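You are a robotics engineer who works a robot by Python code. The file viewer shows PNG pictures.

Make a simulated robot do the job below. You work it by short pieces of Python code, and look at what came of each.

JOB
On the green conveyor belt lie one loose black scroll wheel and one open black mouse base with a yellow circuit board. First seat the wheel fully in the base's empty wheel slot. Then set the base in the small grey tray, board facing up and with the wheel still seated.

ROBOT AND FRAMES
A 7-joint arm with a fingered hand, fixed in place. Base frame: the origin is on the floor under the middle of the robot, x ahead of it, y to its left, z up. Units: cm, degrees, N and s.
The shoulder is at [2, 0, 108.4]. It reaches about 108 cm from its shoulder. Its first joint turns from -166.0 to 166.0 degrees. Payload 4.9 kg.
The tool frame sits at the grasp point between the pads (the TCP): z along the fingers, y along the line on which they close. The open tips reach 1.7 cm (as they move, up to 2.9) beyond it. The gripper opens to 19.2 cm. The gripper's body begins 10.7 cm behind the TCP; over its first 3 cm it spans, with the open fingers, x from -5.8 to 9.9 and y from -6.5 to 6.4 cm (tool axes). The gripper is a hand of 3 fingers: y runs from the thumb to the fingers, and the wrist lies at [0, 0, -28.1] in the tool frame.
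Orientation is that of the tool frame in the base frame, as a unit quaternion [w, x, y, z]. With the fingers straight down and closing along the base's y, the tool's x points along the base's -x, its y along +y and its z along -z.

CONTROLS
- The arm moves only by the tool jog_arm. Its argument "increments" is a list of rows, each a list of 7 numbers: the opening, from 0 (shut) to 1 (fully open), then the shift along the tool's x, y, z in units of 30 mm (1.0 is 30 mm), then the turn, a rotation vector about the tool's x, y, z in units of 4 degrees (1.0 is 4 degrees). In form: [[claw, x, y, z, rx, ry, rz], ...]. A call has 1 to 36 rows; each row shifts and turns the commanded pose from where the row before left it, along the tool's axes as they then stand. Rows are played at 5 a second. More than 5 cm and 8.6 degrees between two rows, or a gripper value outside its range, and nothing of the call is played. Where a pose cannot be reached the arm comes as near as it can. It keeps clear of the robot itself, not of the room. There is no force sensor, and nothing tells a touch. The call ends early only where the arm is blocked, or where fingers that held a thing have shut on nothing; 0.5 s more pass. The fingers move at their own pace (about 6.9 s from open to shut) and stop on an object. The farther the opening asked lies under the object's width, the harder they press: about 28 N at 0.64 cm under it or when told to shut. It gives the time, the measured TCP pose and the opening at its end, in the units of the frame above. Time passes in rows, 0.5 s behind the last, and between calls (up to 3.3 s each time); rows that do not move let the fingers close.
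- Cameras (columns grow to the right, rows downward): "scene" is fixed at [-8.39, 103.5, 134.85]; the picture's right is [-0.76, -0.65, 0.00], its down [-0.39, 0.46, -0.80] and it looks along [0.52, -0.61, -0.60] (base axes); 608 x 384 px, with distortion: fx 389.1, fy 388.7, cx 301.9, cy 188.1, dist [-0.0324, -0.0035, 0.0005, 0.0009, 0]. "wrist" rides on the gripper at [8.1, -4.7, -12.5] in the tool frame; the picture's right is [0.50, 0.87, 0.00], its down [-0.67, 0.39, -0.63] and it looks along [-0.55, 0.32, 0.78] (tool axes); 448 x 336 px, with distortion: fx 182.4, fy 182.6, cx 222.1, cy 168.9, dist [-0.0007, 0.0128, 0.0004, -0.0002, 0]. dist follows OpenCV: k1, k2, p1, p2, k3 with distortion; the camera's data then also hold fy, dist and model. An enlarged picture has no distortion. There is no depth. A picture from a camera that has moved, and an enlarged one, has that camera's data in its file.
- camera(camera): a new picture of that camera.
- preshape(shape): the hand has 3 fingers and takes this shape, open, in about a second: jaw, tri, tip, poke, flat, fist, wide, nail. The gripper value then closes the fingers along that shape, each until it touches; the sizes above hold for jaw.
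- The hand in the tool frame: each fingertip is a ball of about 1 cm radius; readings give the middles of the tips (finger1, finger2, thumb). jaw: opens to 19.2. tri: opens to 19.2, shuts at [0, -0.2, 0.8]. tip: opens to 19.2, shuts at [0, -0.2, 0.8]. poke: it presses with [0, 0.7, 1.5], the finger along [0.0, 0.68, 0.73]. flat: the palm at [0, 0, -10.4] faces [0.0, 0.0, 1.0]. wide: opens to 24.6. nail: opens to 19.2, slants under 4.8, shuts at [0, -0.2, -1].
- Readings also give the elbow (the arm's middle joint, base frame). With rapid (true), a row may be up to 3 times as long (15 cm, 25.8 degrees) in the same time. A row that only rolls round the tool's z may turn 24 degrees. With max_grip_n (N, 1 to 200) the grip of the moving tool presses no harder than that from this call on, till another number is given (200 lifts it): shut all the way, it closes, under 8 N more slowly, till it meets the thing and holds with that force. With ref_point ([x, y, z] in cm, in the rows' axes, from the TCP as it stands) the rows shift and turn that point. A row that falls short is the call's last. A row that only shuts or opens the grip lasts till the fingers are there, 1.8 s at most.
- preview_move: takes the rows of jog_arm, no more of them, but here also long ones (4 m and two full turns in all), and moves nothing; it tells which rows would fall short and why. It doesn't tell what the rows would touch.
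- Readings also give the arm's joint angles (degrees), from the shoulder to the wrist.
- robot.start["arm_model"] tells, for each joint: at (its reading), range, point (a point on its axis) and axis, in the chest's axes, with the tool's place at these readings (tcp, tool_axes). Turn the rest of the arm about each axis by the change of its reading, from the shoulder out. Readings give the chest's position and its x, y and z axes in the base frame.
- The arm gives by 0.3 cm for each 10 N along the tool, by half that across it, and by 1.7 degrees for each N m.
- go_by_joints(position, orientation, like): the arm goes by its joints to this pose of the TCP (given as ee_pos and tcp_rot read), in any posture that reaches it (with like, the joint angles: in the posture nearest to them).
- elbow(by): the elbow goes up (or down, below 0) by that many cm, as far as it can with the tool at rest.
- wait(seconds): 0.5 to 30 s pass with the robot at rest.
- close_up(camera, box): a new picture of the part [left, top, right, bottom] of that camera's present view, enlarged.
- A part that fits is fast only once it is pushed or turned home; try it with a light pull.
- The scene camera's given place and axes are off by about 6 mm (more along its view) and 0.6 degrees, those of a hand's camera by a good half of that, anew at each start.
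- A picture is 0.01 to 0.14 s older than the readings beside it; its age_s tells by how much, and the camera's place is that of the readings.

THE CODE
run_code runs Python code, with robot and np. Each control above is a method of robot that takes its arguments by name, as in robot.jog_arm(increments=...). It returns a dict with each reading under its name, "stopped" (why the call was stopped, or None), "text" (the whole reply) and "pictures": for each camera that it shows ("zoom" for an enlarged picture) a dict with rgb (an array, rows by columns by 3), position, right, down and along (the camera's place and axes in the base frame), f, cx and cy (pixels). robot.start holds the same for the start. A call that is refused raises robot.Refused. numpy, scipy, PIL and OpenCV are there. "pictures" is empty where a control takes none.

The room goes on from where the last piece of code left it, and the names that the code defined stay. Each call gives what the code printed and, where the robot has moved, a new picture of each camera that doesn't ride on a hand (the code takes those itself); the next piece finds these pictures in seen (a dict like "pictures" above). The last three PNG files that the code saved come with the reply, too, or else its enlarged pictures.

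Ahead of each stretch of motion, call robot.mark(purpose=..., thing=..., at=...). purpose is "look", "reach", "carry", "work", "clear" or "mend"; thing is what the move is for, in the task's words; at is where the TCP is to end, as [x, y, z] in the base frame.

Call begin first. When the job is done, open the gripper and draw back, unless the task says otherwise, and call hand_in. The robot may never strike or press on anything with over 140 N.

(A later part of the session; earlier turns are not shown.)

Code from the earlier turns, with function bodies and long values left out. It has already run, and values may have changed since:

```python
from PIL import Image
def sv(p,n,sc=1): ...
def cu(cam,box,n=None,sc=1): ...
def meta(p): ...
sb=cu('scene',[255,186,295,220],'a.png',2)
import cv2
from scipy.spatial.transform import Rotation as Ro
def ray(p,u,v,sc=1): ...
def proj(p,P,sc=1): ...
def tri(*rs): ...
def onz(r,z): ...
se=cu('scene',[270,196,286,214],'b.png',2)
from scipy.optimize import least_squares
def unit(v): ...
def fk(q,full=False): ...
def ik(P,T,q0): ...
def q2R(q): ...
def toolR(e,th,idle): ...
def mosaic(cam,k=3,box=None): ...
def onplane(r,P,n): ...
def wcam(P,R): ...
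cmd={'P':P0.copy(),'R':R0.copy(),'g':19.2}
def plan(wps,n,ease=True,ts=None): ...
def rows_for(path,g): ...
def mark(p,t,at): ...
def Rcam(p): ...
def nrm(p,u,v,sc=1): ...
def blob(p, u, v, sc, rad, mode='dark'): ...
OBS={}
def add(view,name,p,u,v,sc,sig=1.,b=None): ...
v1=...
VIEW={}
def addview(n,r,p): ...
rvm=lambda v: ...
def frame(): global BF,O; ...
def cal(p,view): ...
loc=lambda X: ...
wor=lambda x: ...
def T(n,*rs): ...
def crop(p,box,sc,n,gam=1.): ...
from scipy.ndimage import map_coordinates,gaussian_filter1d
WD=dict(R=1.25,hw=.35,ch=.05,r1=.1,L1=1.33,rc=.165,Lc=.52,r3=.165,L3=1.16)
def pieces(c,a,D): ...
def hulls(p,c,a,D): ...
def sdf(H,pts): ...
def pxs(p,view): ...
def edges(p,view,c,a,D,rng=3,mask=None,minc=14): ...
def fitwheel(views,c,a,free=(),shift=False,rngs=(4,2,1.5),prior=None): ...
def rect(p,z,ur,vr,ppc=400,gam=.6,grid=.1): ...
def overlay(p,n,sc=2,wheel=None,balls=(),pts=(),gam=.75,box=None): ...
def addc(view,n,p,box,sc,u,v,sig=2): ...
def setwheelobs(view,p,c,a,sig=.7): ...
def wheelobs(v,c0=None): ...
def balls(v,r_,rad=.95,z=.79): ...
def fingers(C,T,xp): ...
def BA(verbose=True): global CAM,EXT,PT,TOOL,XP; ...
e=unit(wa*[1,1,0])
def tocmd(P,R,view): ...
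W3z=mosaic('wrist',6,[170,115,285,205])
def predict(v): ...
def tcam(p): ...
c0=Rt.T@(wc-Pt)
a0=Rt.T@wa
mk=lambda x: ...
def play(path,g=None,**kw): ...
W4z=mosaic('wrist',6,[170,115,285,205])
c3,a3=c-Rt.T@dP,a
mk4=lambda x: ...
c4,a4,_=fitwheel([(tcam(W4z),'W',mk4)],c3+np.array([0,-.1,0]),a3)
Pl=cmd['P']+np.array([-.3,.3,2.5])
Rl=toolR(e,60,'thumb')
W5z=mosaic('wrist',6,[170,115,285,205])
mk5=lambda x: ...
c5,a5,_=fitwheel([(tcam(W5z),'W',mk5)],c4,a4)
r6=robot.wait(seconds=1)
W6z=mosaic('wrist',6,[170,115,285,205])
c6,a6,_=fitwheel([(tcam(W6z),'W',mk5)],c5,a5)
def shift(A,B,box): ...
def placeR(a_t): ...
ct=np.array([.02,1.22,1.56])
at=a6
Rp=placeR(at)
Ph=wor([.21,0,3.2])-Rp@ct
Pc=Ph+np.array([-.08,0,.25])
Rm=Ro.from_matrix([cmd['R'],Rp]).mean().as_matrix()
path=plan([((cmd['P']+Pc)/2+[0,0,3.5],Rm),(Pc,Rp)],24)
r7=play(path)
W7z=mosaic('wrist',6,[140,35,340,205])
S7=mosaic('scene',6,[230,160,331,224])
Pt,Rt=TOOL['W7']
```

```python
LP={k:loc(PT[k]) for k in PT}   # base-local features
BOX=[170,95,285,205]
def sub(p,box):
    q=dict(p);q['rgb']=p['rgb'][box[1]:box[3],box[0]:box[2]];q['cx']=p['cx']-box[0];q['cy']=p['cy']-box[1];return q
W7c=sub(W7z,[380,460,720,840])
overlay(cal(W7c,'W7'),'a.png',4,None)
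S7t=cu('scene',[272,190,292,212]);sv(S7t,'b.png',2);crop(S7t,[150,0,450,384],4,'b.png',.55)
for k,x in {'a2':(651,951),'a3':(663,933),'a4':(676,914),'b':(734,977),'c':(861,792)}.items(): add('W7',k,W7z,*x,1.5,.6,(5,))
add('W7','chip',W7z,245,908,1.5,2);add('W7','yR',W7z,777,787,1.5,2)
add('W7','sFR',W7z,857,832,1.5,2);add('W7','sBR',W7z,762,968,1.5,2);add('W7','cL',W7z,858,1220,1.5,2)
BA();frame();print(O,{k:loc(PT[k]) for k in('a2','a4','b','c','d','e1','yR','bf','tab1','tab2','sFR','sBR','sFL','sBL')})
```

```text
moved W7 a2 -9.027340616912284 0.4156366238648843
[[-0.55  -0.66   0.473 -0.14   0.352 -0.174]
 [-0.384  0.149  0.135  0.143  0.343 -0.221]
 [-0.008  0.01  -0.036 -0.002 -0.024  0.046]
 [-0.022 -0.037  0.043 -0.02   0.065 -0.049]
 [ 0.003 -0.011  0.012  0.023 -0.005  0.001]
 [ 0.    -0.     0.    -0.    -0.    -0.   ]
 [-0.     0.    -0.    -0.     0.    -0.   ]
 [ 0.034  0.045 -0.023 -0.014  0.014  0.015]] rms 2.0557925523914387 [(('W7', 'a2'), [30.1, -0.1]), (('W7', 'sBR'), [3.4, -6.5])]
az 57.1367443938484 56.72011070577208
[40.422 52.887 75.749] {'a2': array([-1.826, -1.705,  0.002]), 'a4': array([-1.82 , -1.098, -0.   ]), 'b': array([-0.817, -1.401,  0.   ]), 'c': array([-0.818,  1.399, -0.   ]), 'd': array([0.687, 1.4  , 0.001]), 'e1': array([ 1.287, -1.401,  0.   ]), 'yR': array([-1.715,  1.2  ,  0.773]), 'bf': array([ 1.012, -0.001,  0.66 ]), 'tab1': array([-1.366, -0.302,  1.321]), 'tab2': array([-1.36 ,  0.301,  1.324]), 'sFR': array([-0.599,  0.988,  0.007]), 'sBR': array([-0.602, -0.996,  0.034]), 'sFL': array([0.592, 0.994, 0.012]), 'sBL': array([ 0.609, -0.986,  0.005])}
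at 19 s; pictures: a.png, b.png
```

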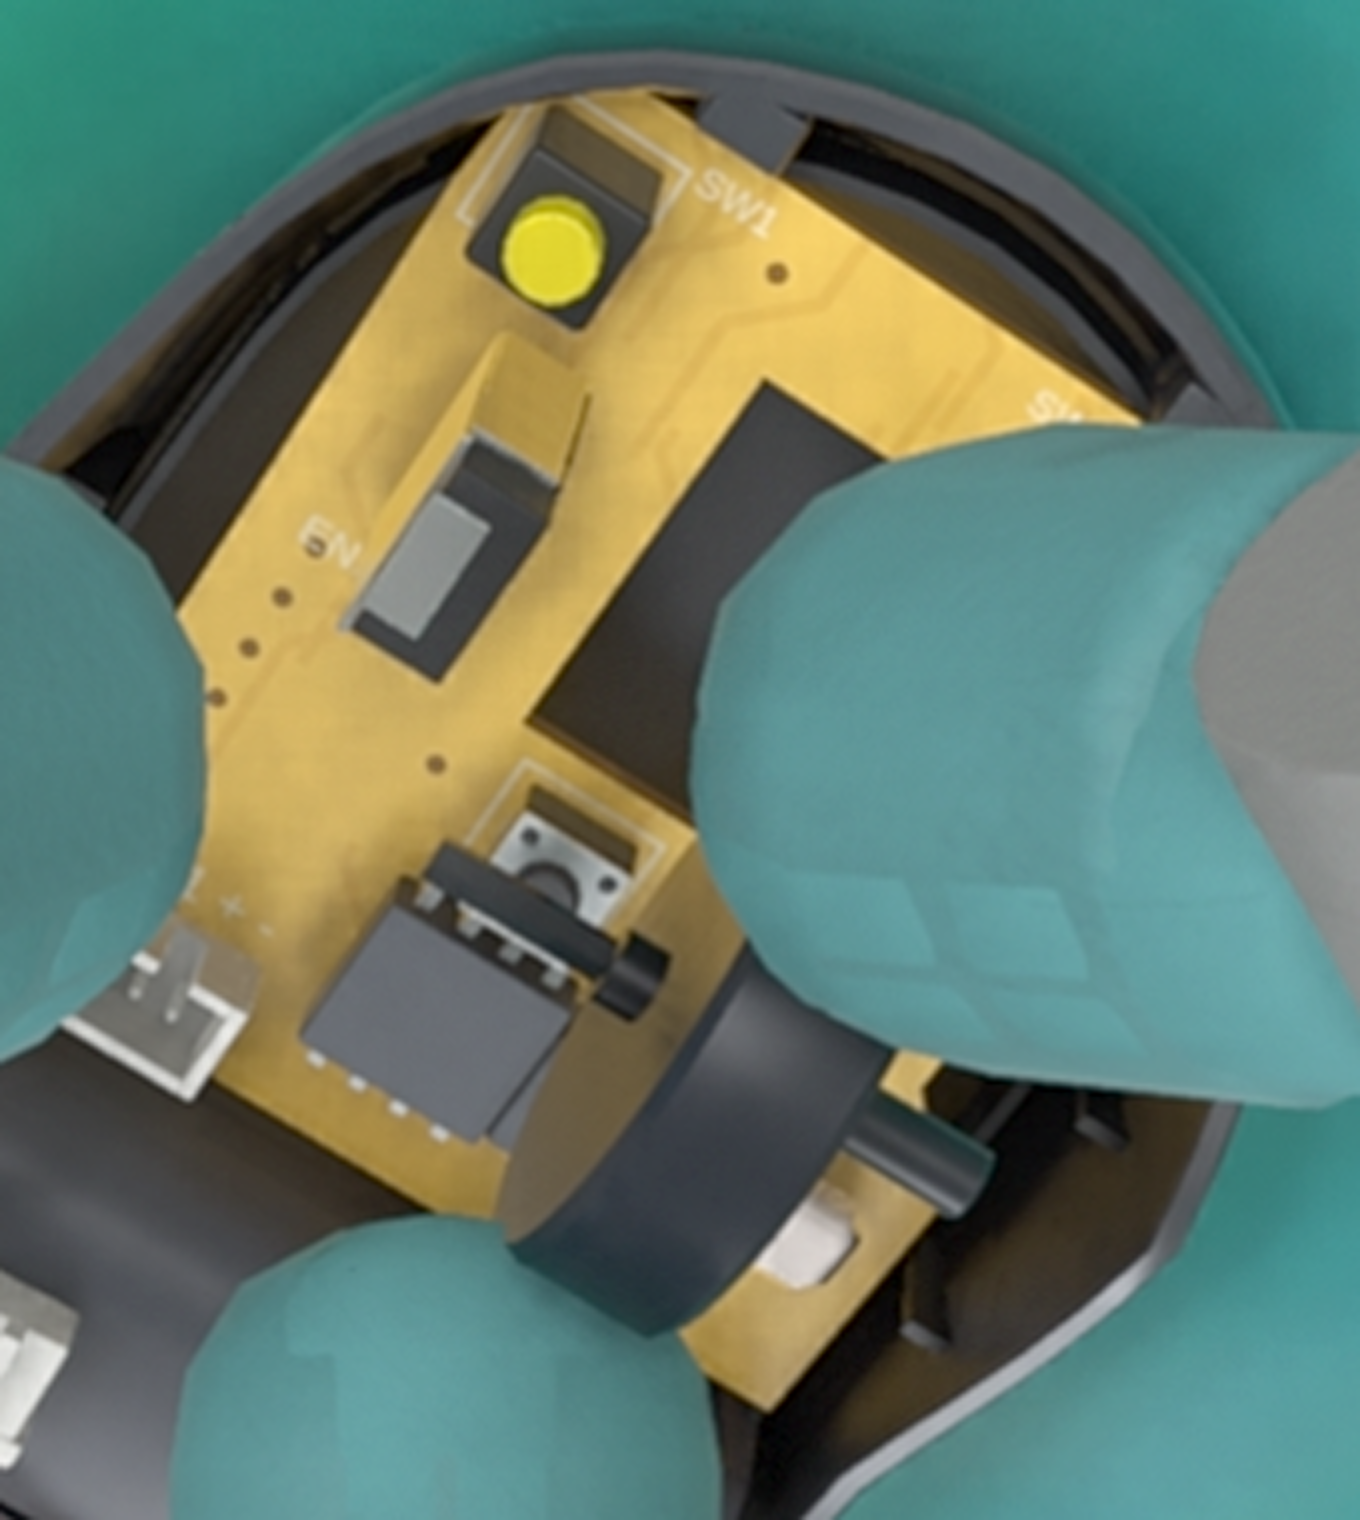

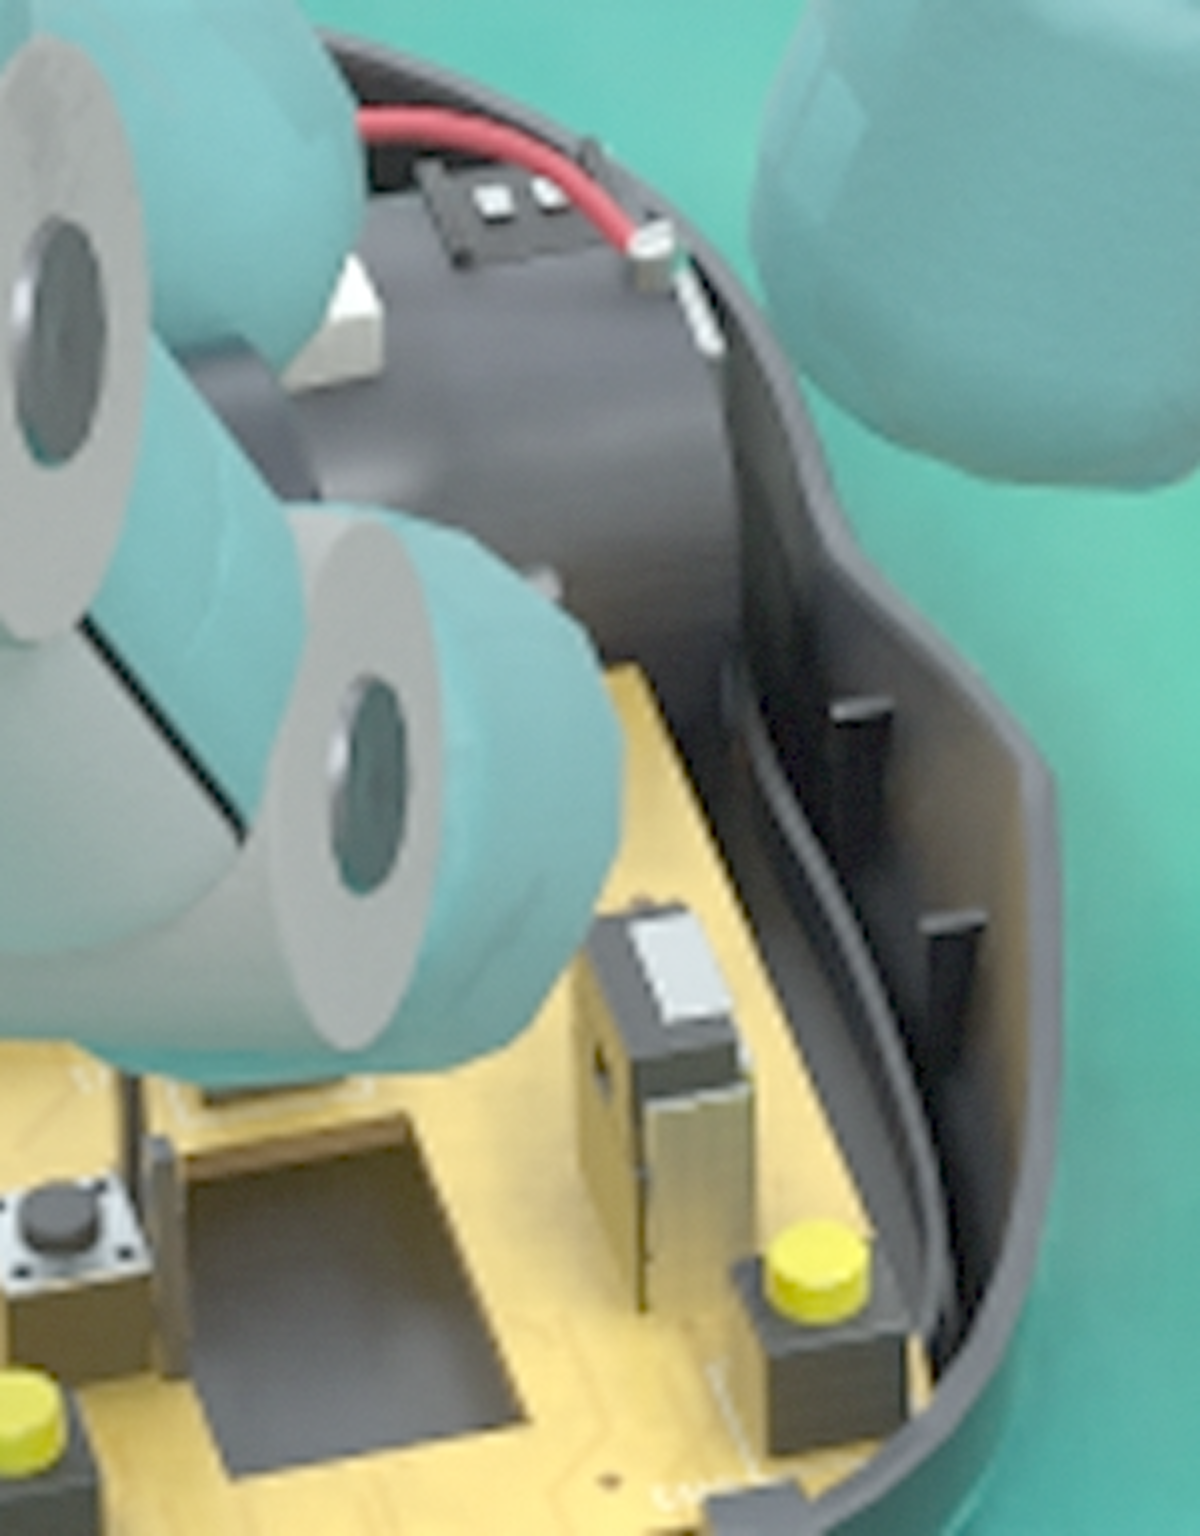

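```python
del OBS[('W7','a2')]
for k in('W3','W4'): VIEW.pop(k,None)
add('W7','sBR',W7c,520,735,4,3);add('W7','tab1',W7c,415,641,4,1.5);add('W7','tab2',W7c,490,525,4,1.5);add('W7','yR',W7c,550,259,4,1.5);add('W7','sFR',W7c,765,378,4,1.5);add('W7','cL',W7c,768,1414,4,1.5)
BA();frame();LP={k:loc(PT[k]) for k in PT}
def wsamples(p,c,a,D):
    # samples on visible outline curves, as (curve id, angle or fraction)
    cam=p['position'];b1=unit((cam-c)-a*((cam-c)@a));b2=np.cross(a,b1);rho=(cam-c)@b1
    def ring(r,s_,t): return c+a*s_+r*(np.outer(np.cos(t),b1)+np.outer(np.sin(t),b2)),-np.outer(np.sin(t),b1)+np.outer(np.cos(t),b2)
    def line(r,s0,s1,sg,n):
        t=sg*np.arccos(r/rho);return c+np.outer(np.linspace(s0,s1,n),a)+r*(np.cos(t)*b1+np.sin(t)*b2),np.tile(a,(n,1))
    L=np.linspace;cs=[ring(D['R']-D['ch'],D['hw'],L(1.75,4.53,70)),ring(D['R']-D['ch2'],D['hw'],L(-1.4,1.4,70)),ring(D['R'],-D['hw']+D['ch3'],L(-1.35,1.35,70)),
      ring(D['r1'],D['L1'],L(2.3,4,8)),ring(D['r3'],-D['L3'],L(-1,1,10))]
    for sg in(1,-1): cs+=[line(D['r1'],.72,D['L1']-.05,sg,25),line(D['r3'],-.68,-D['L3']+.05,sg,15),line(D['R'],-.24,.24,sg,16)]
    return np.vstack([x[0] for x in cs]),np.vstack([x[1] for x in cs]),np.concatenate([[i]*len(x[0]) for i,x in enumerate(cs)])
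def findedges(p,uv,N,rng,ok):
    im=p['rgb'].astype('f4');xs=np.arange(-rng-2,rng+2.01,.1)
    X=(uv[:,0,None]+N[:,0,None]*xs).astype('f4');Y=(uv[:,1,None]+N[:,1,None]*xs).astype('f4')
    pr=np.mean([np.stack([map_coordinates(im[...,k],[Y+t*N[:,0,None],X-t*N[:,1,None]],order=1,mode='nearest') for k in range(3)],-1) for t in(-1,0,1)],0)
    g=np.abs(gaussian_filter1d(pr@np.array([.35,.55,.1]),6,axis=1,order=1))*10
    m=20+np.argmax(g[:,20:-20],1);gm=g[np.arange(len(m)),m]
    return uv+N*xs[m][:,None],ok&(m>20)&(m<len(xs)-21)&(gm>3.5)
def fit2(items,D,free=(),rngs=(4,2,1.5),draw=True):
    # items: [p(tool frame camera), c, a, prior]
    items=[list(i) for i in items];D=dict(D)
    for rng in rngs:
        E=[]
        for p,c,a,pr in items:
            X,Tn,ids=wsamples(p,c,a,D);uv=proj(p,X);t=proj(p,X+.001*Tn)-uv;t/=np.linalg.norm(t,axis=1)[:,None];N=np.c_[t[:,1],-t[:,0]]
            o=proj(p,np.array([1.9,1.02,.79]))[0];ok=(np.hypot(*(uv-o).T)>77)&~((uv[:,0]>o[0]-40)&(uv[:,1]<o[1]+80))
            e_,ok=findedges(p,uv,N,rng,ok);E.append((e_,N,ok))
        def un(x):
            D2=dict(D);D2.update({k:D[k]+x[5*len(items)+i] for i,k in enumerate(free)})
            return [(it[1]+x[5*i:5*i+3],unit(it[2]+[x[5*i+3],0,x[5*i+4]])) for i,it in enumerate(items)],D2
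        def f(x):
            ps,D2=un(x);r=[]
            for it,(c,a),(e_,N,ok) in zip(items,ps,E):
                r.append((((proj(it[0],wsamples(it[0],c,a,D2)[0])-e_)*N).sum(1))[ok])
                if it[3]: r.append(np.repeat(it[3](c,a),25)*.06)
            r.append([(D2[k]-WD[k])/.1 for k in free]);return np.concatenate(r)
        r=least_squares(f,np.zeros(5*len(items)+len(free)),loss='cauchy',f_scale=.35)
        ps,D=un(r.x)
        for it,(c,a) in zip(items,ps): it[1],it[2]=c,a
    print('n',[int(e_[2].sum()) for e_ in E],'mad',np.median(abs(r.fun)).round(3))
    if draw:
        ims=[]
        for (p,c,a,_),(e_,N,ok) in zip(items,E):
            uv=proj(p,wsamples(p,c,a,D)[0]);ce=(uv.max(0)+uv.min(0))/2;k=3.3
            M=np.array([[k,0,300-k*ce[0]],[0,k,300-k*ce[1]]]);im=cv2.warpAffine((255*(p['rgb']/255.)**.7).astype('uint8'),M,(600,600),flags=cv2.INTER_CUBIC)
            for x in uv: cv2.circle(im,tuple(int(t) for t in np.round(x*k+M[:,2])),1,(0,255,255),-1)
            for x in e_[ok]: cv2.circle(im,tuple(int(t) for t in np.round(x*k+M[:,2])),1,(255,0,0),-1)
            ims.append(im)
        Image.fromarray(np.hstack(ims[-3:])).save('fit.png')
    return ps,D
WD.update(ch2=.06,ch3=.06)
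d3=unit(c0-EXT[0]);c30,a30=c0.copy(),a0.copy()
ps,D=fit2([(tcam(W3z),np.array([.045,1.499,1.588]),a30,lambda c,a:np.r_[(c-c30)@d3/.02,(a-a30)/.003]),(tcam(W5z),c5,a5,None),(tcam(W6z),c6,a6,None),(tcam(W7z),c6,a6,None)],WD,free=('R','ch','ch2','ch3','r1','L1','r3','L3'))
print(ps,{k:round(float(v),3) for k,v in D.items()})
def report(v,c,a):
    Pt,Rt=TOOL[v];C=loc(Pt+Rt@c);A=BF.T@Rt@a
    print('centre',C,'axis',A,'tip',C+A*1.35,'at fork',C+A*(.66-C[0])/A[0],'thumb',loc(Pt+Rt@np.array([0,-2.09,.79])));return C,A
report('W7',*ps[3])
```

```text
[[-0.569 -0.641  0.444 -0.118  0.351 -0.183]
 [-0.377  0.154  0.136  0.142  0.317 -0.228]
 [-0.011  0.011 -0.041  0.003 -0.026  0.062]
 [-0.024 -0.038  0.036 -0.004  0.049 -0.033]
 [ 0.007 -0.01   0.012  0.017  0.004  0.005]
 [ 0.033  0.044 -0.011 -0.032  0.032 -0.018]] rms 0.36759346142254656 [(('W7', 'sBR'), [0.9, -3.1])]
az 57.221652570529955 56.70987853722055
n [189, 225, 223, 229] mad 0.105
[(array([0.036, 1.495, 1.584]), array([ 0.007, -0.99 ,  0.144])), (array([-0.03 ,  1.255,  1.691]), array([ 0.022, -0.986,  0.166])), (array([-0.024,  1.239,  1.62 ]), array([ 0.006, -0.988,  0.157])), (array([-0.096,  1.325,  1.774]), array([ 0.011, -0.986,  0.168]))] {'R': 1.183, 'hw': 0.35, 'ch': 0.052, 'r1': 0.093, 'L1': 1.339, 'rc': 0.16, 'Lc': 0.55, 'r3': 0.145, 'L3': 1.152, 'ch2': 0.041, 'ch3': 0.007}
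centre [ 0.315 -0.215  3.045] axis [-1.    -0.    -0.003] tip [-1.035 -0.215  3.041] at fork [ 0.66  -0.214  3.046] thumb [-2.89  -0.154  4.581]
at 19 s; pictures: fit.png
```

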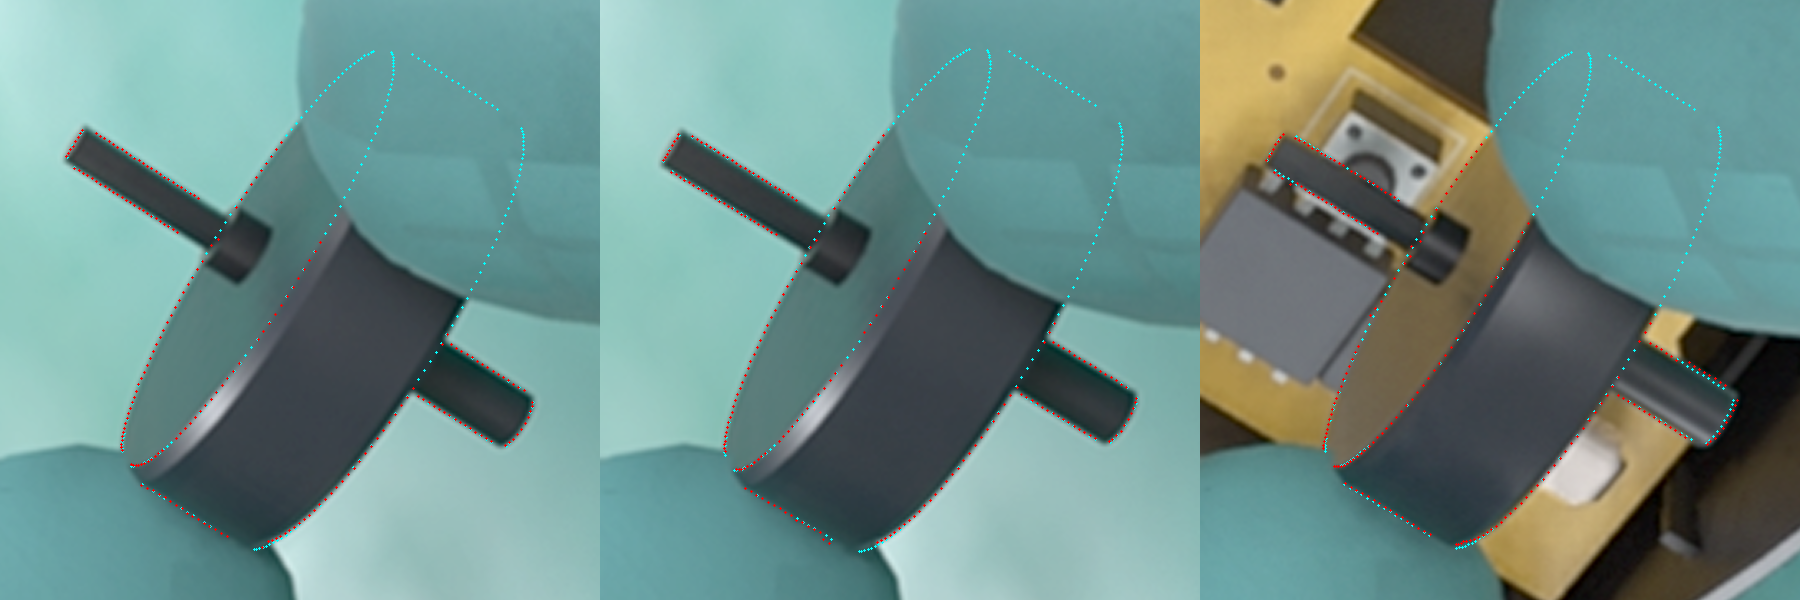

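```python
WD2=dict(D)
c7,a7=ps[3];d7=unit(c7-EXT[0]);c7=c7-.13*d7;C,A=report('W7',c7,a7)
def movel(dl,n,purpose,thing='scroll wheel',drot=None,about=None,g=None,**kw):
    P=cmd['P']+BF@np.array(dl,float);R=cmd['R']
    if drot is not None:
        Q=rvm(BF@np.array(drot,float));P=P+R@about-Q@R@about;R=Q@R
    mark(purpose,thing,P+[.1,-.05,-.2]);return play(plan([(P,R)],n),g,**kw)
r8=movel(np.array([.16,0,2.05])-C,5,'carry')
def grab(v,r):
    Wz=mosaic('wrist',6,[150,100,290,205]);addview(v,r,Wz);predict(v)
    Sz=cu('scene',[265,194,290,216]);return Wz,Sz
def pnp(v,p,names,rad=5.3):
    Pt0,Rt0=VIEW[v];x=np.zeros(6);q=cal(p,v);uv0=proj(q,[wor(LP[k]) for k in names]);G=p['rgb'][...,:2].astype('f4').sum(2)
    Lp=cv2.GaussianBlur(G,(0,0),4)-cv2.GaussianBlur(G,(0,0),1.8)
    sc=[(np.sum(np.minimum(40,map_coordinates(Lp,[uv0[:,1]+j,uv0[:,0]+i],order=1))),i,j) for i in range(-12,13) for j in range(-12,13)];_,i,j=max(sc)
    ob=np.array([blob(p,u+i,v_+j,1,3.5) for u,v_ in uv0])
    def st(x):
        P=Pt0+x[:3];R=rvm(x[3:])@Rt0;TOOL[v]=(P,R);CAM[v]=(P+R@EXT[0],R@EXT[1])
    def f(x):
        st(x);return np.r_[(proj(cal(p,v),[wor(LP[k]) for k in names])-ob).ravel()/.2,x[:3]/.07,x[3:]/.08]
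    r=least_squares(f,x);r=least_squares(f,r.x,loss='soft_l1',f_scale=1.5);st(r.x);print('pnp',BF.T@r.x[:3],r.x[3:],(r.fun[:-6]*.2).round(2));return ob
W8,S8=grab('W8',r8);ob=pnp('W8',W8,['a2','a3','a4','b','c'])
ps,_=fit2([(tcam(W8),c7,a7,None)],WD2);c8,a8=ps[0];C,A=report('W8',c8,a8)
def views(v,Wz,Sz,c,a):
    Pt,Rt=TOOL[v];q=cal(Wz,v);o=proj(q,wor([0,0,.9]))[0].astype(int)
    overlay(sub(q,[o[0]-170,o[1]-190,o[0]+150,o[1]+170]),'a.png',4,None,pts=[wor(LP[k]) for k in('a1','a2','a3','a4','b','c','tab1','tab2','bm','pin','yR','cL')])
    q=cal(Sz,'S');o=proj(q,wor([-.8,0,1.2]))[0].astype(int);tip=Pt+Rt@(c+a*1.35);d=unit(tip-CAM[v][0])
    overlay(sub(q,[o[0]-70,o[1]-70,o[0]+70,o[1]+70]),'b.png',7,None,pts=[tip+d*k for k in(-.4,-.2,0,.2,.4)])
views('W8',W8,S8,c8,a8)
```

```text
centre [ 0.289 -0.156  3.157] axis [-1.    -0.    -0.003] tip [-1.061 -0.156  3.154] at fork [ 0.66  -0.156  3.159] thumb [-2.89  -0.154  4.581]
clock: 20.7
ee_pos: [39.95, 52.14, 79.57]
tcp_rot: [-0.024, 0.277, 0.957, -0.081]
finger_gap: 2.24
shape: jaw
fingertips: [[1.82, 1.16, 0.78], [-1.77, 0.99, 0.65], [0.0, -2.11, 0.79]]
joint angles: [-60.2, 48.4, 14.2, 58.7, 0.3, 68.7, 2.4] 
stopped: None
meas-cmd [ 0.173 -0.114 -0.243] [-0.109  0.141  0.11 ]
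pnp [ 0.014  0.051 -0.006] [-0.013 -0.004  0.014] [-1.6   1.23  5.35  0.02  0.05 -0.2  -0.05 -0.16 -0.   -0.01]
n [209] mad 0.108
centre [0.095 0.008 2.082] axis [-1.     0.015  0.017] tip [-1.254  0.028  2.106] at fork [ 0.66  -0.001  2.072] thumb [-3.037  0.032  3.465]
at 21 s; pictures: scene, fit.png, a.png, b.png
```

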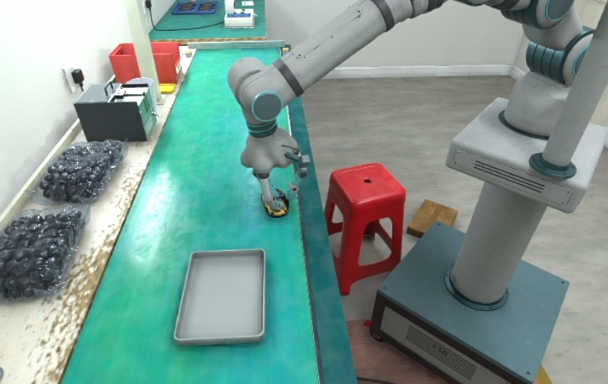

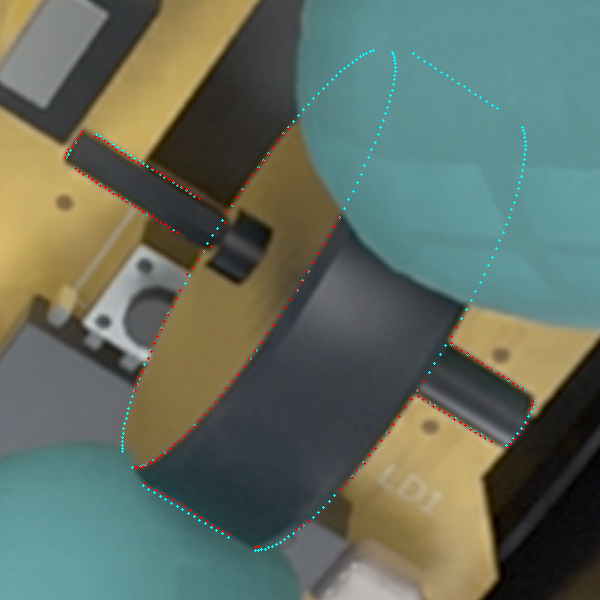

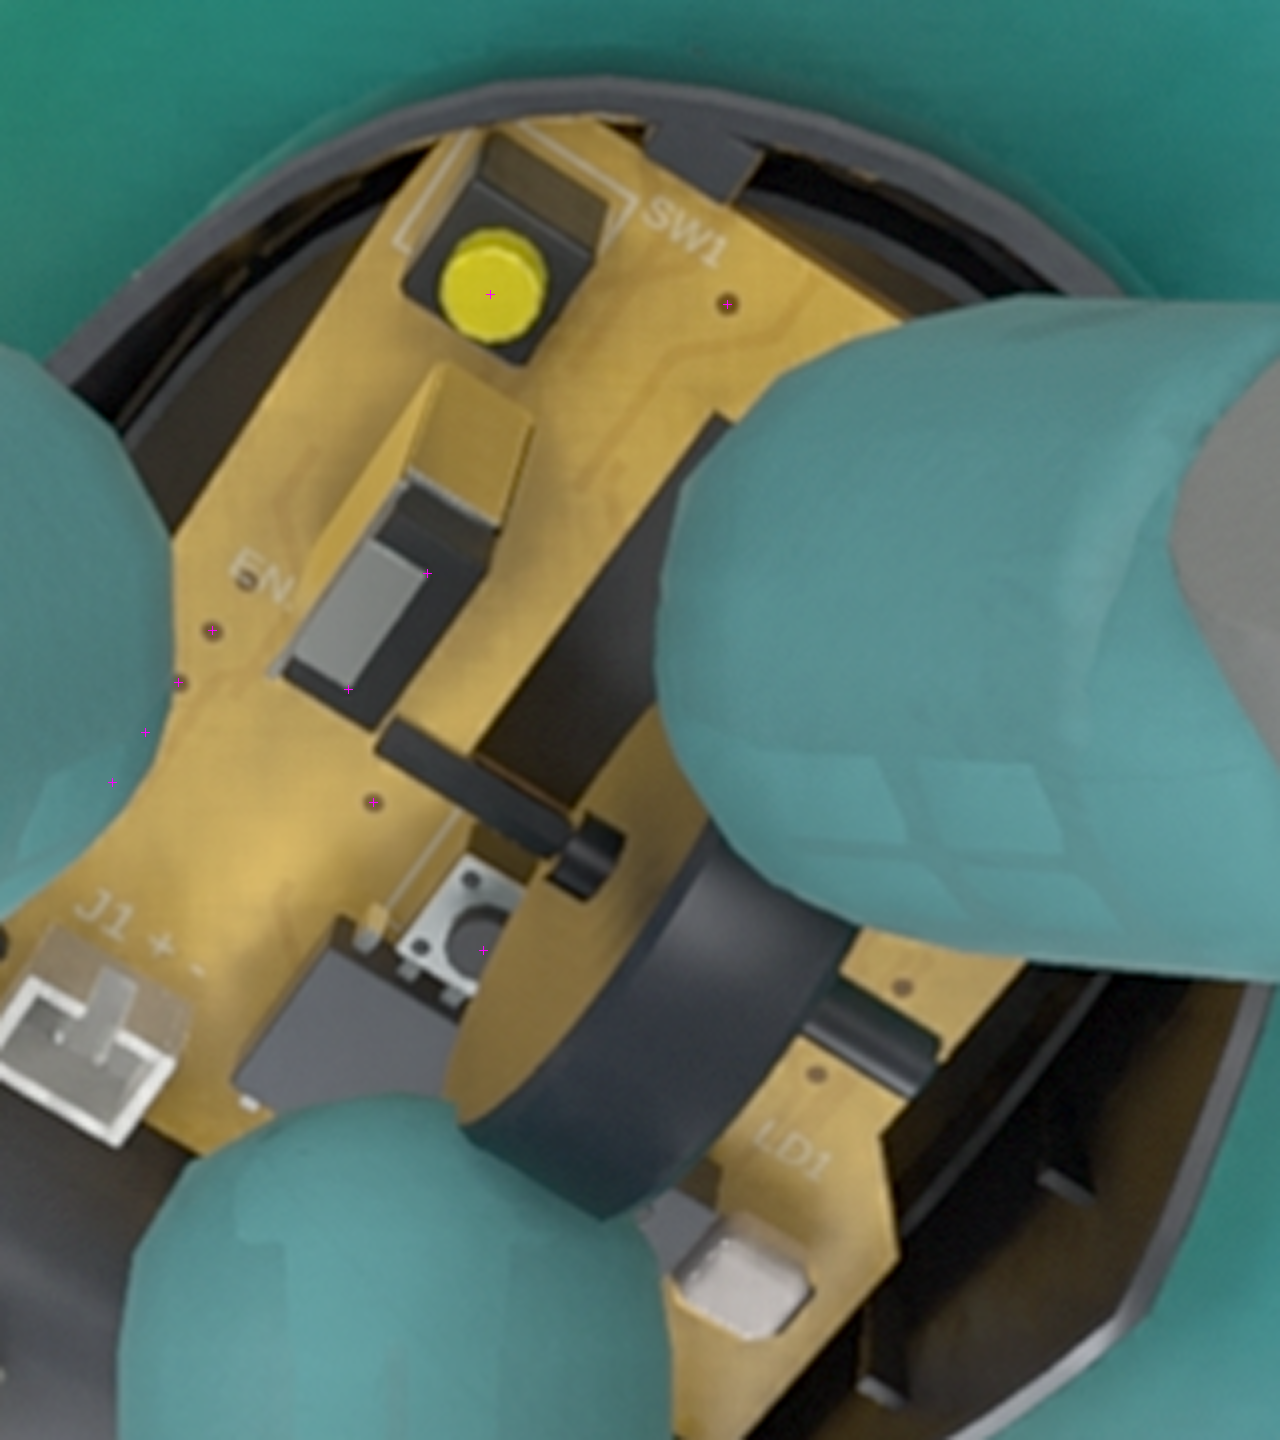

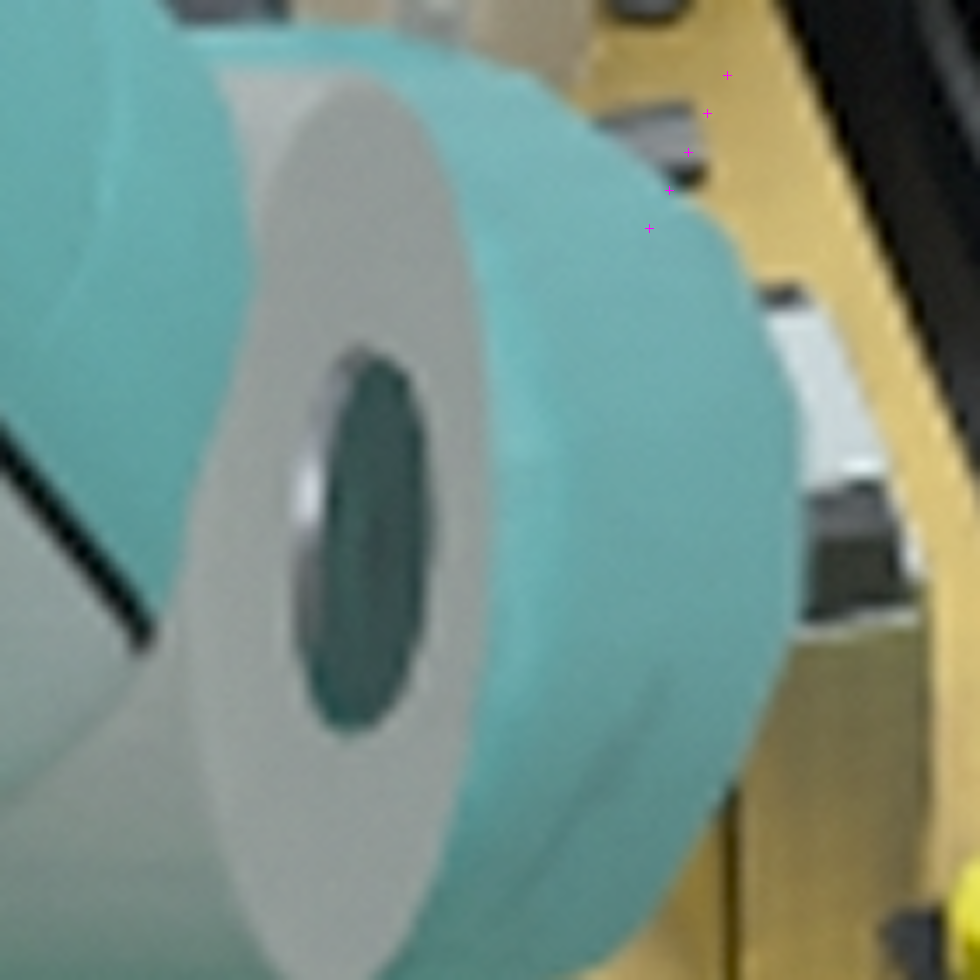

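```python
ob=pnp('W8',W8,['a4','b','c','e1','e3'])
ims=[]
for p in(se,sb,S7t):
    q=cal(p,'S');o=proj(q,wor([-1.18,0,.88]))[0];k=20*5856/q['f']
    M=np.array([[k,0,300-k*o[0]],[0,k,400-k*o[1]]]);im=cv2.warpAffine(q['rgb'],M,(600,800),flags=cv2.INTER_CUBIC)
    im=np.clip(im*1.4,0,255).astype('uint8')
    for pts,col in(([[-1.18,v*.11,.88+z*.11] for v,z in((1,1),(1,-1),(-1,-1),(-1,1))],(255,0,0)),([[-1.18,v*.46,.65+z*.65] for v,z in((1,1),(1,-1),(-1,-1),(-1,1))],(0,255,255))):
        cv2.polylines(im,[np.round((proj(q,wor(pts))*k+M[:,2])*16).astype('int32')],True,col,1,cv2.LINE_AA,4)
    ims.append(im)
Image.fromarray(np.hstack(ims)).save('a.png')
q=cal(S8,'S');o=proj(q,wor([-.8,0,1.2]))[0].astype(int);qs=sub(q,[o[0]-70,o[1]-70,o[0]+70,o[1]+70])
ps,D=fit2([(tcam(W8),c8,a8,None)],WD2,free=('L3','r3','r1'));print(ps,D['L3'],D['r3'],D['r1']);c8,a8=ps[0]
Pt,Rt=TOOL['W8'];tip=Pt+Rt@(c8+a8*WD2['L1']);X,er=tri(ray(qs,701,145,7),(CAM['W8'][0],unit(tip-CAM['W8'][0])));print(loc(tip),loc(X),er)
report('W8',c8,a8)
print('scene check',[np.round(np.array(blob(q,*proj(q,wor(LP[k]))[0],1,3.3))-proj(q,wor(LP[k]))[0],2) for k in('c','d')])
print('in-hand shift',shift(sub(W6z,[290,175,335,215]),sub(W8,[410,265,455,305]),[0,0,45,40]))
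```

```text
pnp [ 0.019  0.037 -0.037] [-0.031  0.04   0.009] [-0.07  0.03 -0.08  0.16  0.1   0.08 -0.32 -1.46  0.55  0.03]
n [210] mad 0.095
[(array([-0.079,  1.237,  1.656]), array([ 0.029, -0.989,  0.148]))] 1.1602515482889706 0.1465146437380234 0.0932009317115001
[-1.234  0.002  2.05 ] [-1.262  0.072  2.165] [0.014, 0.014]
centre [ 0.104 -0.019  2.025] axis [-1.     0.015  0.019] tip [-1.245  0.002  2.05 ] at fork [ 0.66  -0.027  2.014] thumb [-3.032  0.019  3.434]
scene check [array([-0.03, -0.03]), array([-0.13, -0.15])]
in-hand shift [-0.293  1.18 ]
at 21 s; pictures: a.png, fit.png
```

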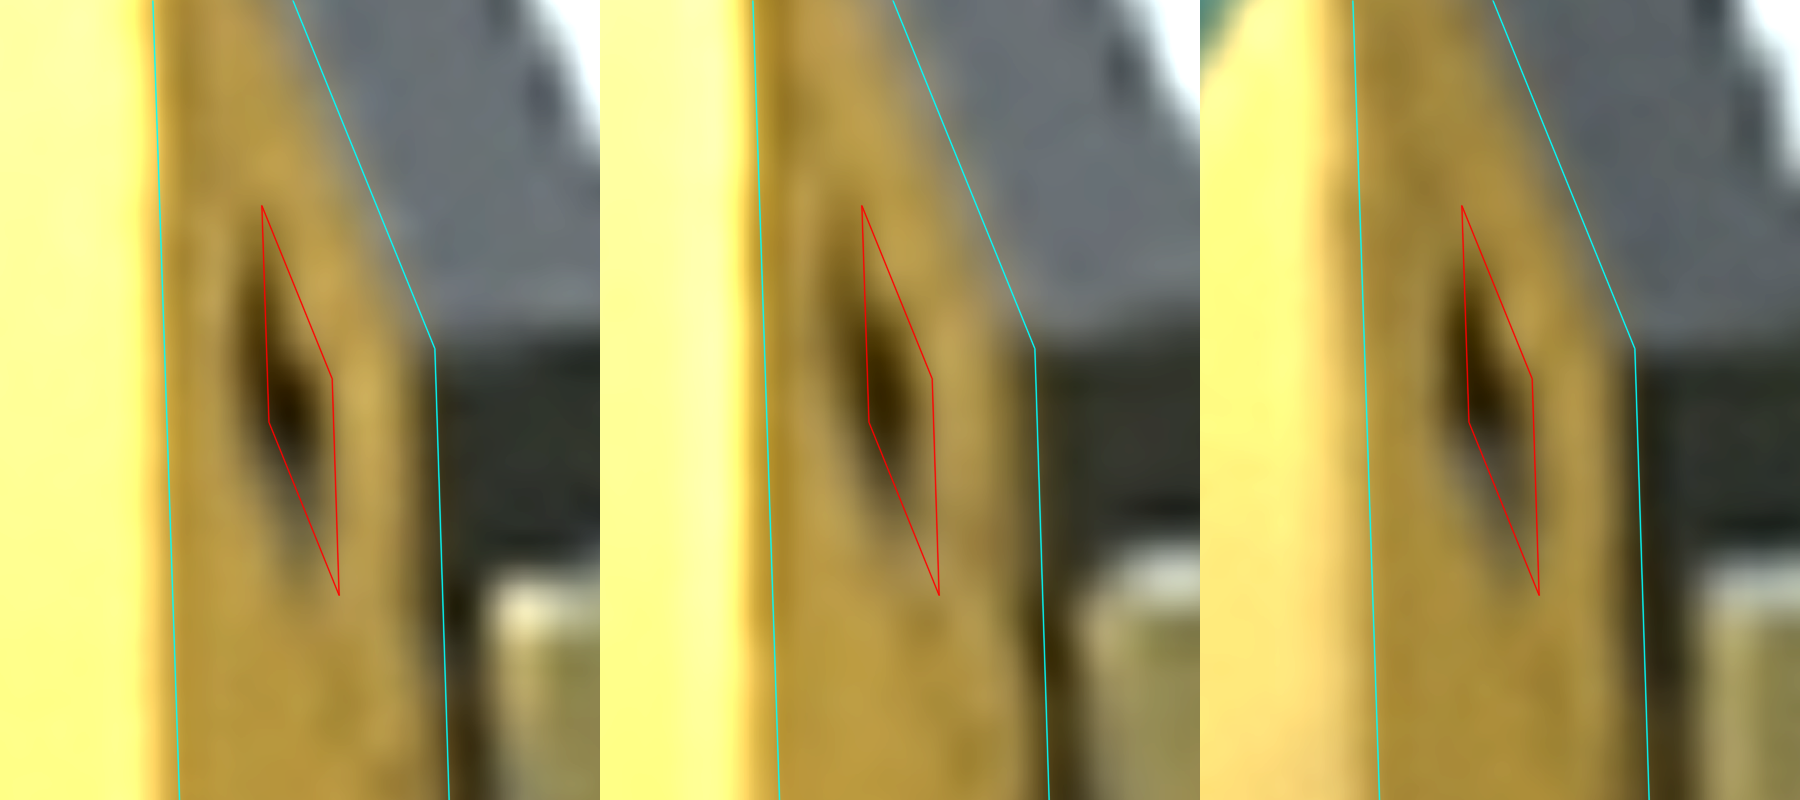

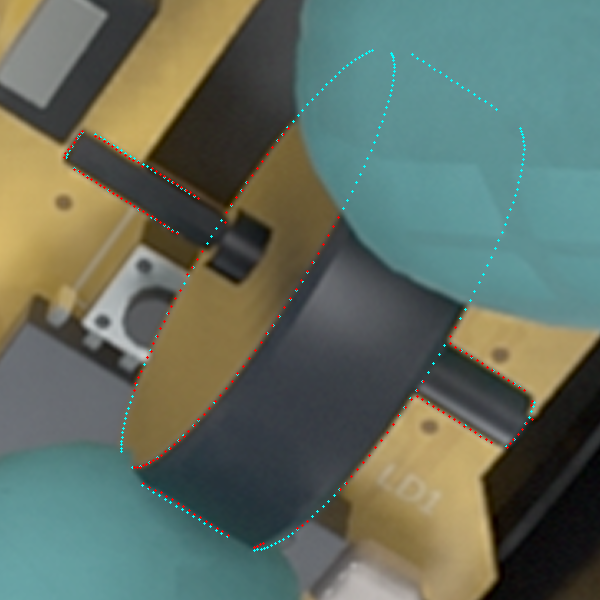

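```python
rng_=np.random.default_rng(0)
def stack(cam,view,X,half,F,n=10):
    # average of n jittered close-ups around world point X, resampled at focal length F
    base=robot.camera(camera=cam)['pictures'][cam];q=cal(base,view);o=proj(q,X)[0]
    y=CAM[view][1].T@(X-CAM[view][0]);cx=half-F*y[0]/y[2];cy=half-F*y[1]/y[2];acc=0
    H,W=base['rgb'].shape[:2]
    for i in range(n):
        k=rng_.uniform(9,13) if cam=='scene' else rng_.uniform(5.6,6.1);c=o+rng_.uniform(-1,1,2)
        p=cu(cam,[c[0]-W/k/2,c[1]-H/k/2,c[0]+W/k/2,c[1]+H/k/2]);a=F/p['f']
        acc=acc+cv2.warpAffine(p['rgb'].astype('f4'),np.array([[a,0,cx-a*p['cx']],[0,a,cy-a*p['cy']]]),(2*half,2*half),flags=cv2.INTER_CUBIC,borderMode=cv2.BORDER_REPLICATE)
    return cal(dict(f=F,cx=cx,cy=cy,rgb=np.clip(acc/n,0,255).astype('uint8')),view)
S8s=stack('scene','S',wor([-.5,0,.7]),170,5856.,16)
def scenecheck(q):
    d=[np.array(blob(q,*proj(q,wor(LP[k]))[0],1,3.3))-proj(q,wor(LP[k]))[0] for k in('c','d')];print('scene check',np.round(d,2).tolist());return np.mean(d,0)
scenecheck(S8s);scenecheck(cal(se,'S'));scenecheck(cal(S7t,'S'))
def zoomat(q,X,k,size=800,polys=(),gain=1.2):
    o=proj(q,X)[0];M=np.array([[k,0,size/2-k*o[0]],[0,k,size/2-k*o[1]]]);im=np.clip(cv2.warpAffine(q['rgb'],M,(size,size),flags=cv2.INTER_CUBIC)*gain,0,255).astype('uint8')
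    for uv in polys: cv2.polylines(im,[np.round((uv*k+M[:,2])*16).astype('int32')],True,(255,0,0),1,cv2.LINE_AA,4)
    return im
Aw=Rt@a8;WD.update(r1=.093,r3=.148,L3=1.15,L1=1.35)
Image.fromarray(np.hstack([zoomat(S8s,X,20,800,[hulls(S8s,X-Aw*1.35,Aw,WD)[1][0]]),zoomat(cal(W8,'W8'),X,20,800,[hulls(cal(W8,'W8'),X-Aw*1.35,Aw,WD)[1][0]])])).save('a.png')
```

```text
scene check [[-0.02, -0.04], [-0.19, -0.08]]
scene check [[0.02, -0.02], [-0.11, -0.06]]
code11:13: RuntimeWarning: divide by zero encountered in divide
  w=np.clip((a-bg)/(pk-bg)-.35,0,.3)*(r<rad*1.45)
code11:13: RuntimeWarning: invalid value encountered in divide
  w=np.clip((a-bg)/(pk-bg)-.35,0,.3)*(r<rad*1.45)
scene check [[-0.0, 0.04], [nan, nan]]
at 21 s; pictures: a.png
```

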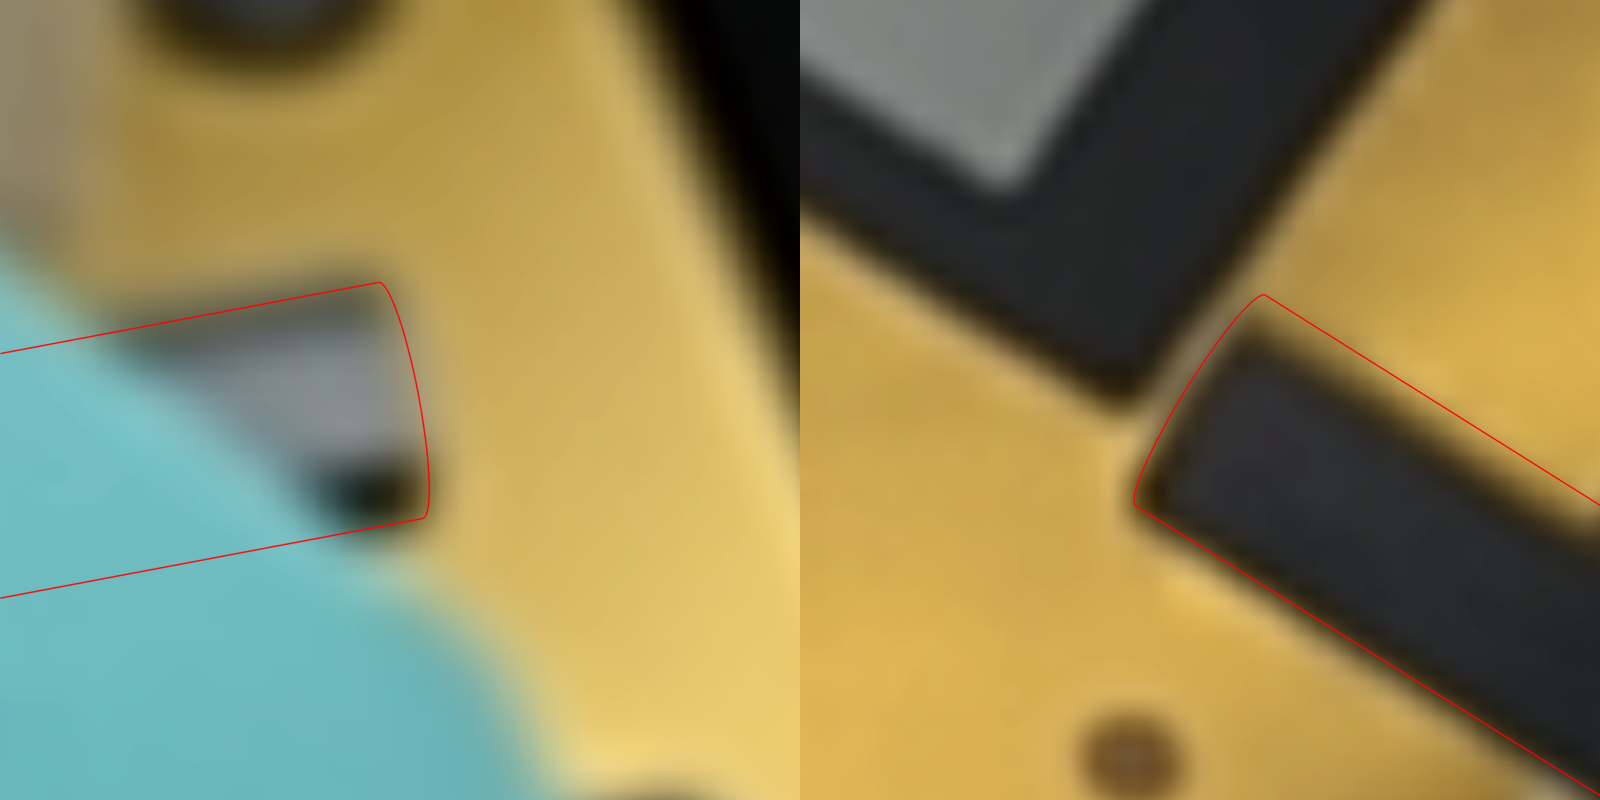

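```python
tip8=np.array([-1.25,.085,2.175])
Pt,Rt=TOOL['W8'];TD=np.linalg.norm(wor(tip8)-CAM['W8'][0]);print(TD,Rt.T@(wor(tip8)-Pt))
W8s=stack('wrist','W8',wor([-.3,0,1.2]),160,1094.4,4)
r9=movel(np.array([-1.125,0,1.5])-tip8,4,'carry')
W9,S9=grab('W9',r9);ob=pnp('W9',W9,['a4','b','c'])
def inhand(v,Wz,c,a):
    a0=np.array([.018,-.987,.158])
    ps,_=fit2([(tcam(Wz),c,a,lambda c,a:np.r_[(np.linalg.norm(c+a*WD2['L1']-EXT[0])-TD)/.005])],WD2,free=('R','ch','ch2','ch3','L3'));print(ps[0]);report(v,*ps[0]);return ps[0]
c9,a9=inhand('W9',W9,c8,a8);views('W9',W9,S9,c9,a9)
```

```text
16.64750249245686 [ 0.043 -0.122  1.734]
clock: 22.4
ee_pos: [39.89, 52.26, 78.79]
tcp_rot: [-0.024, 0.277, 0.957, -0.081]
finger_gap: 2.16
shape: jaw
fingertips: [[1.8, 0.99, 0.83], [-1.84, 0.97, 0.8], [0.0, -2.11, 0.79]]
joint angles: [-60.1, 49.1, 14.3, 58.3, 0.3, 68.2, 2.4] 
stopped: None
meas-cmd [-0.026 -0.052 -0.348] [-0.109  0.141  0.11 ]
pnp [ 0.038 -0.009  0.005] [ 0.013 -0.031 -0.004] [ 1.01 -0.27 -0.29  0.94 -0.08 -0.07]
n [206] mad 0.129
(array([0.055, 1.186, 1.515]), array([-0.011, -0.986,  0.167]))
centre [0.175 0.045 1.363] axis [-1.    -0.023 -0.002] tip [-1.175  0.013  1.361] at fork [0.66  0.056 1.364] thumb [-2.936 -0.05   2.619]
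at 22 s; pictures: scene, fit.png, a.png, b.png
```

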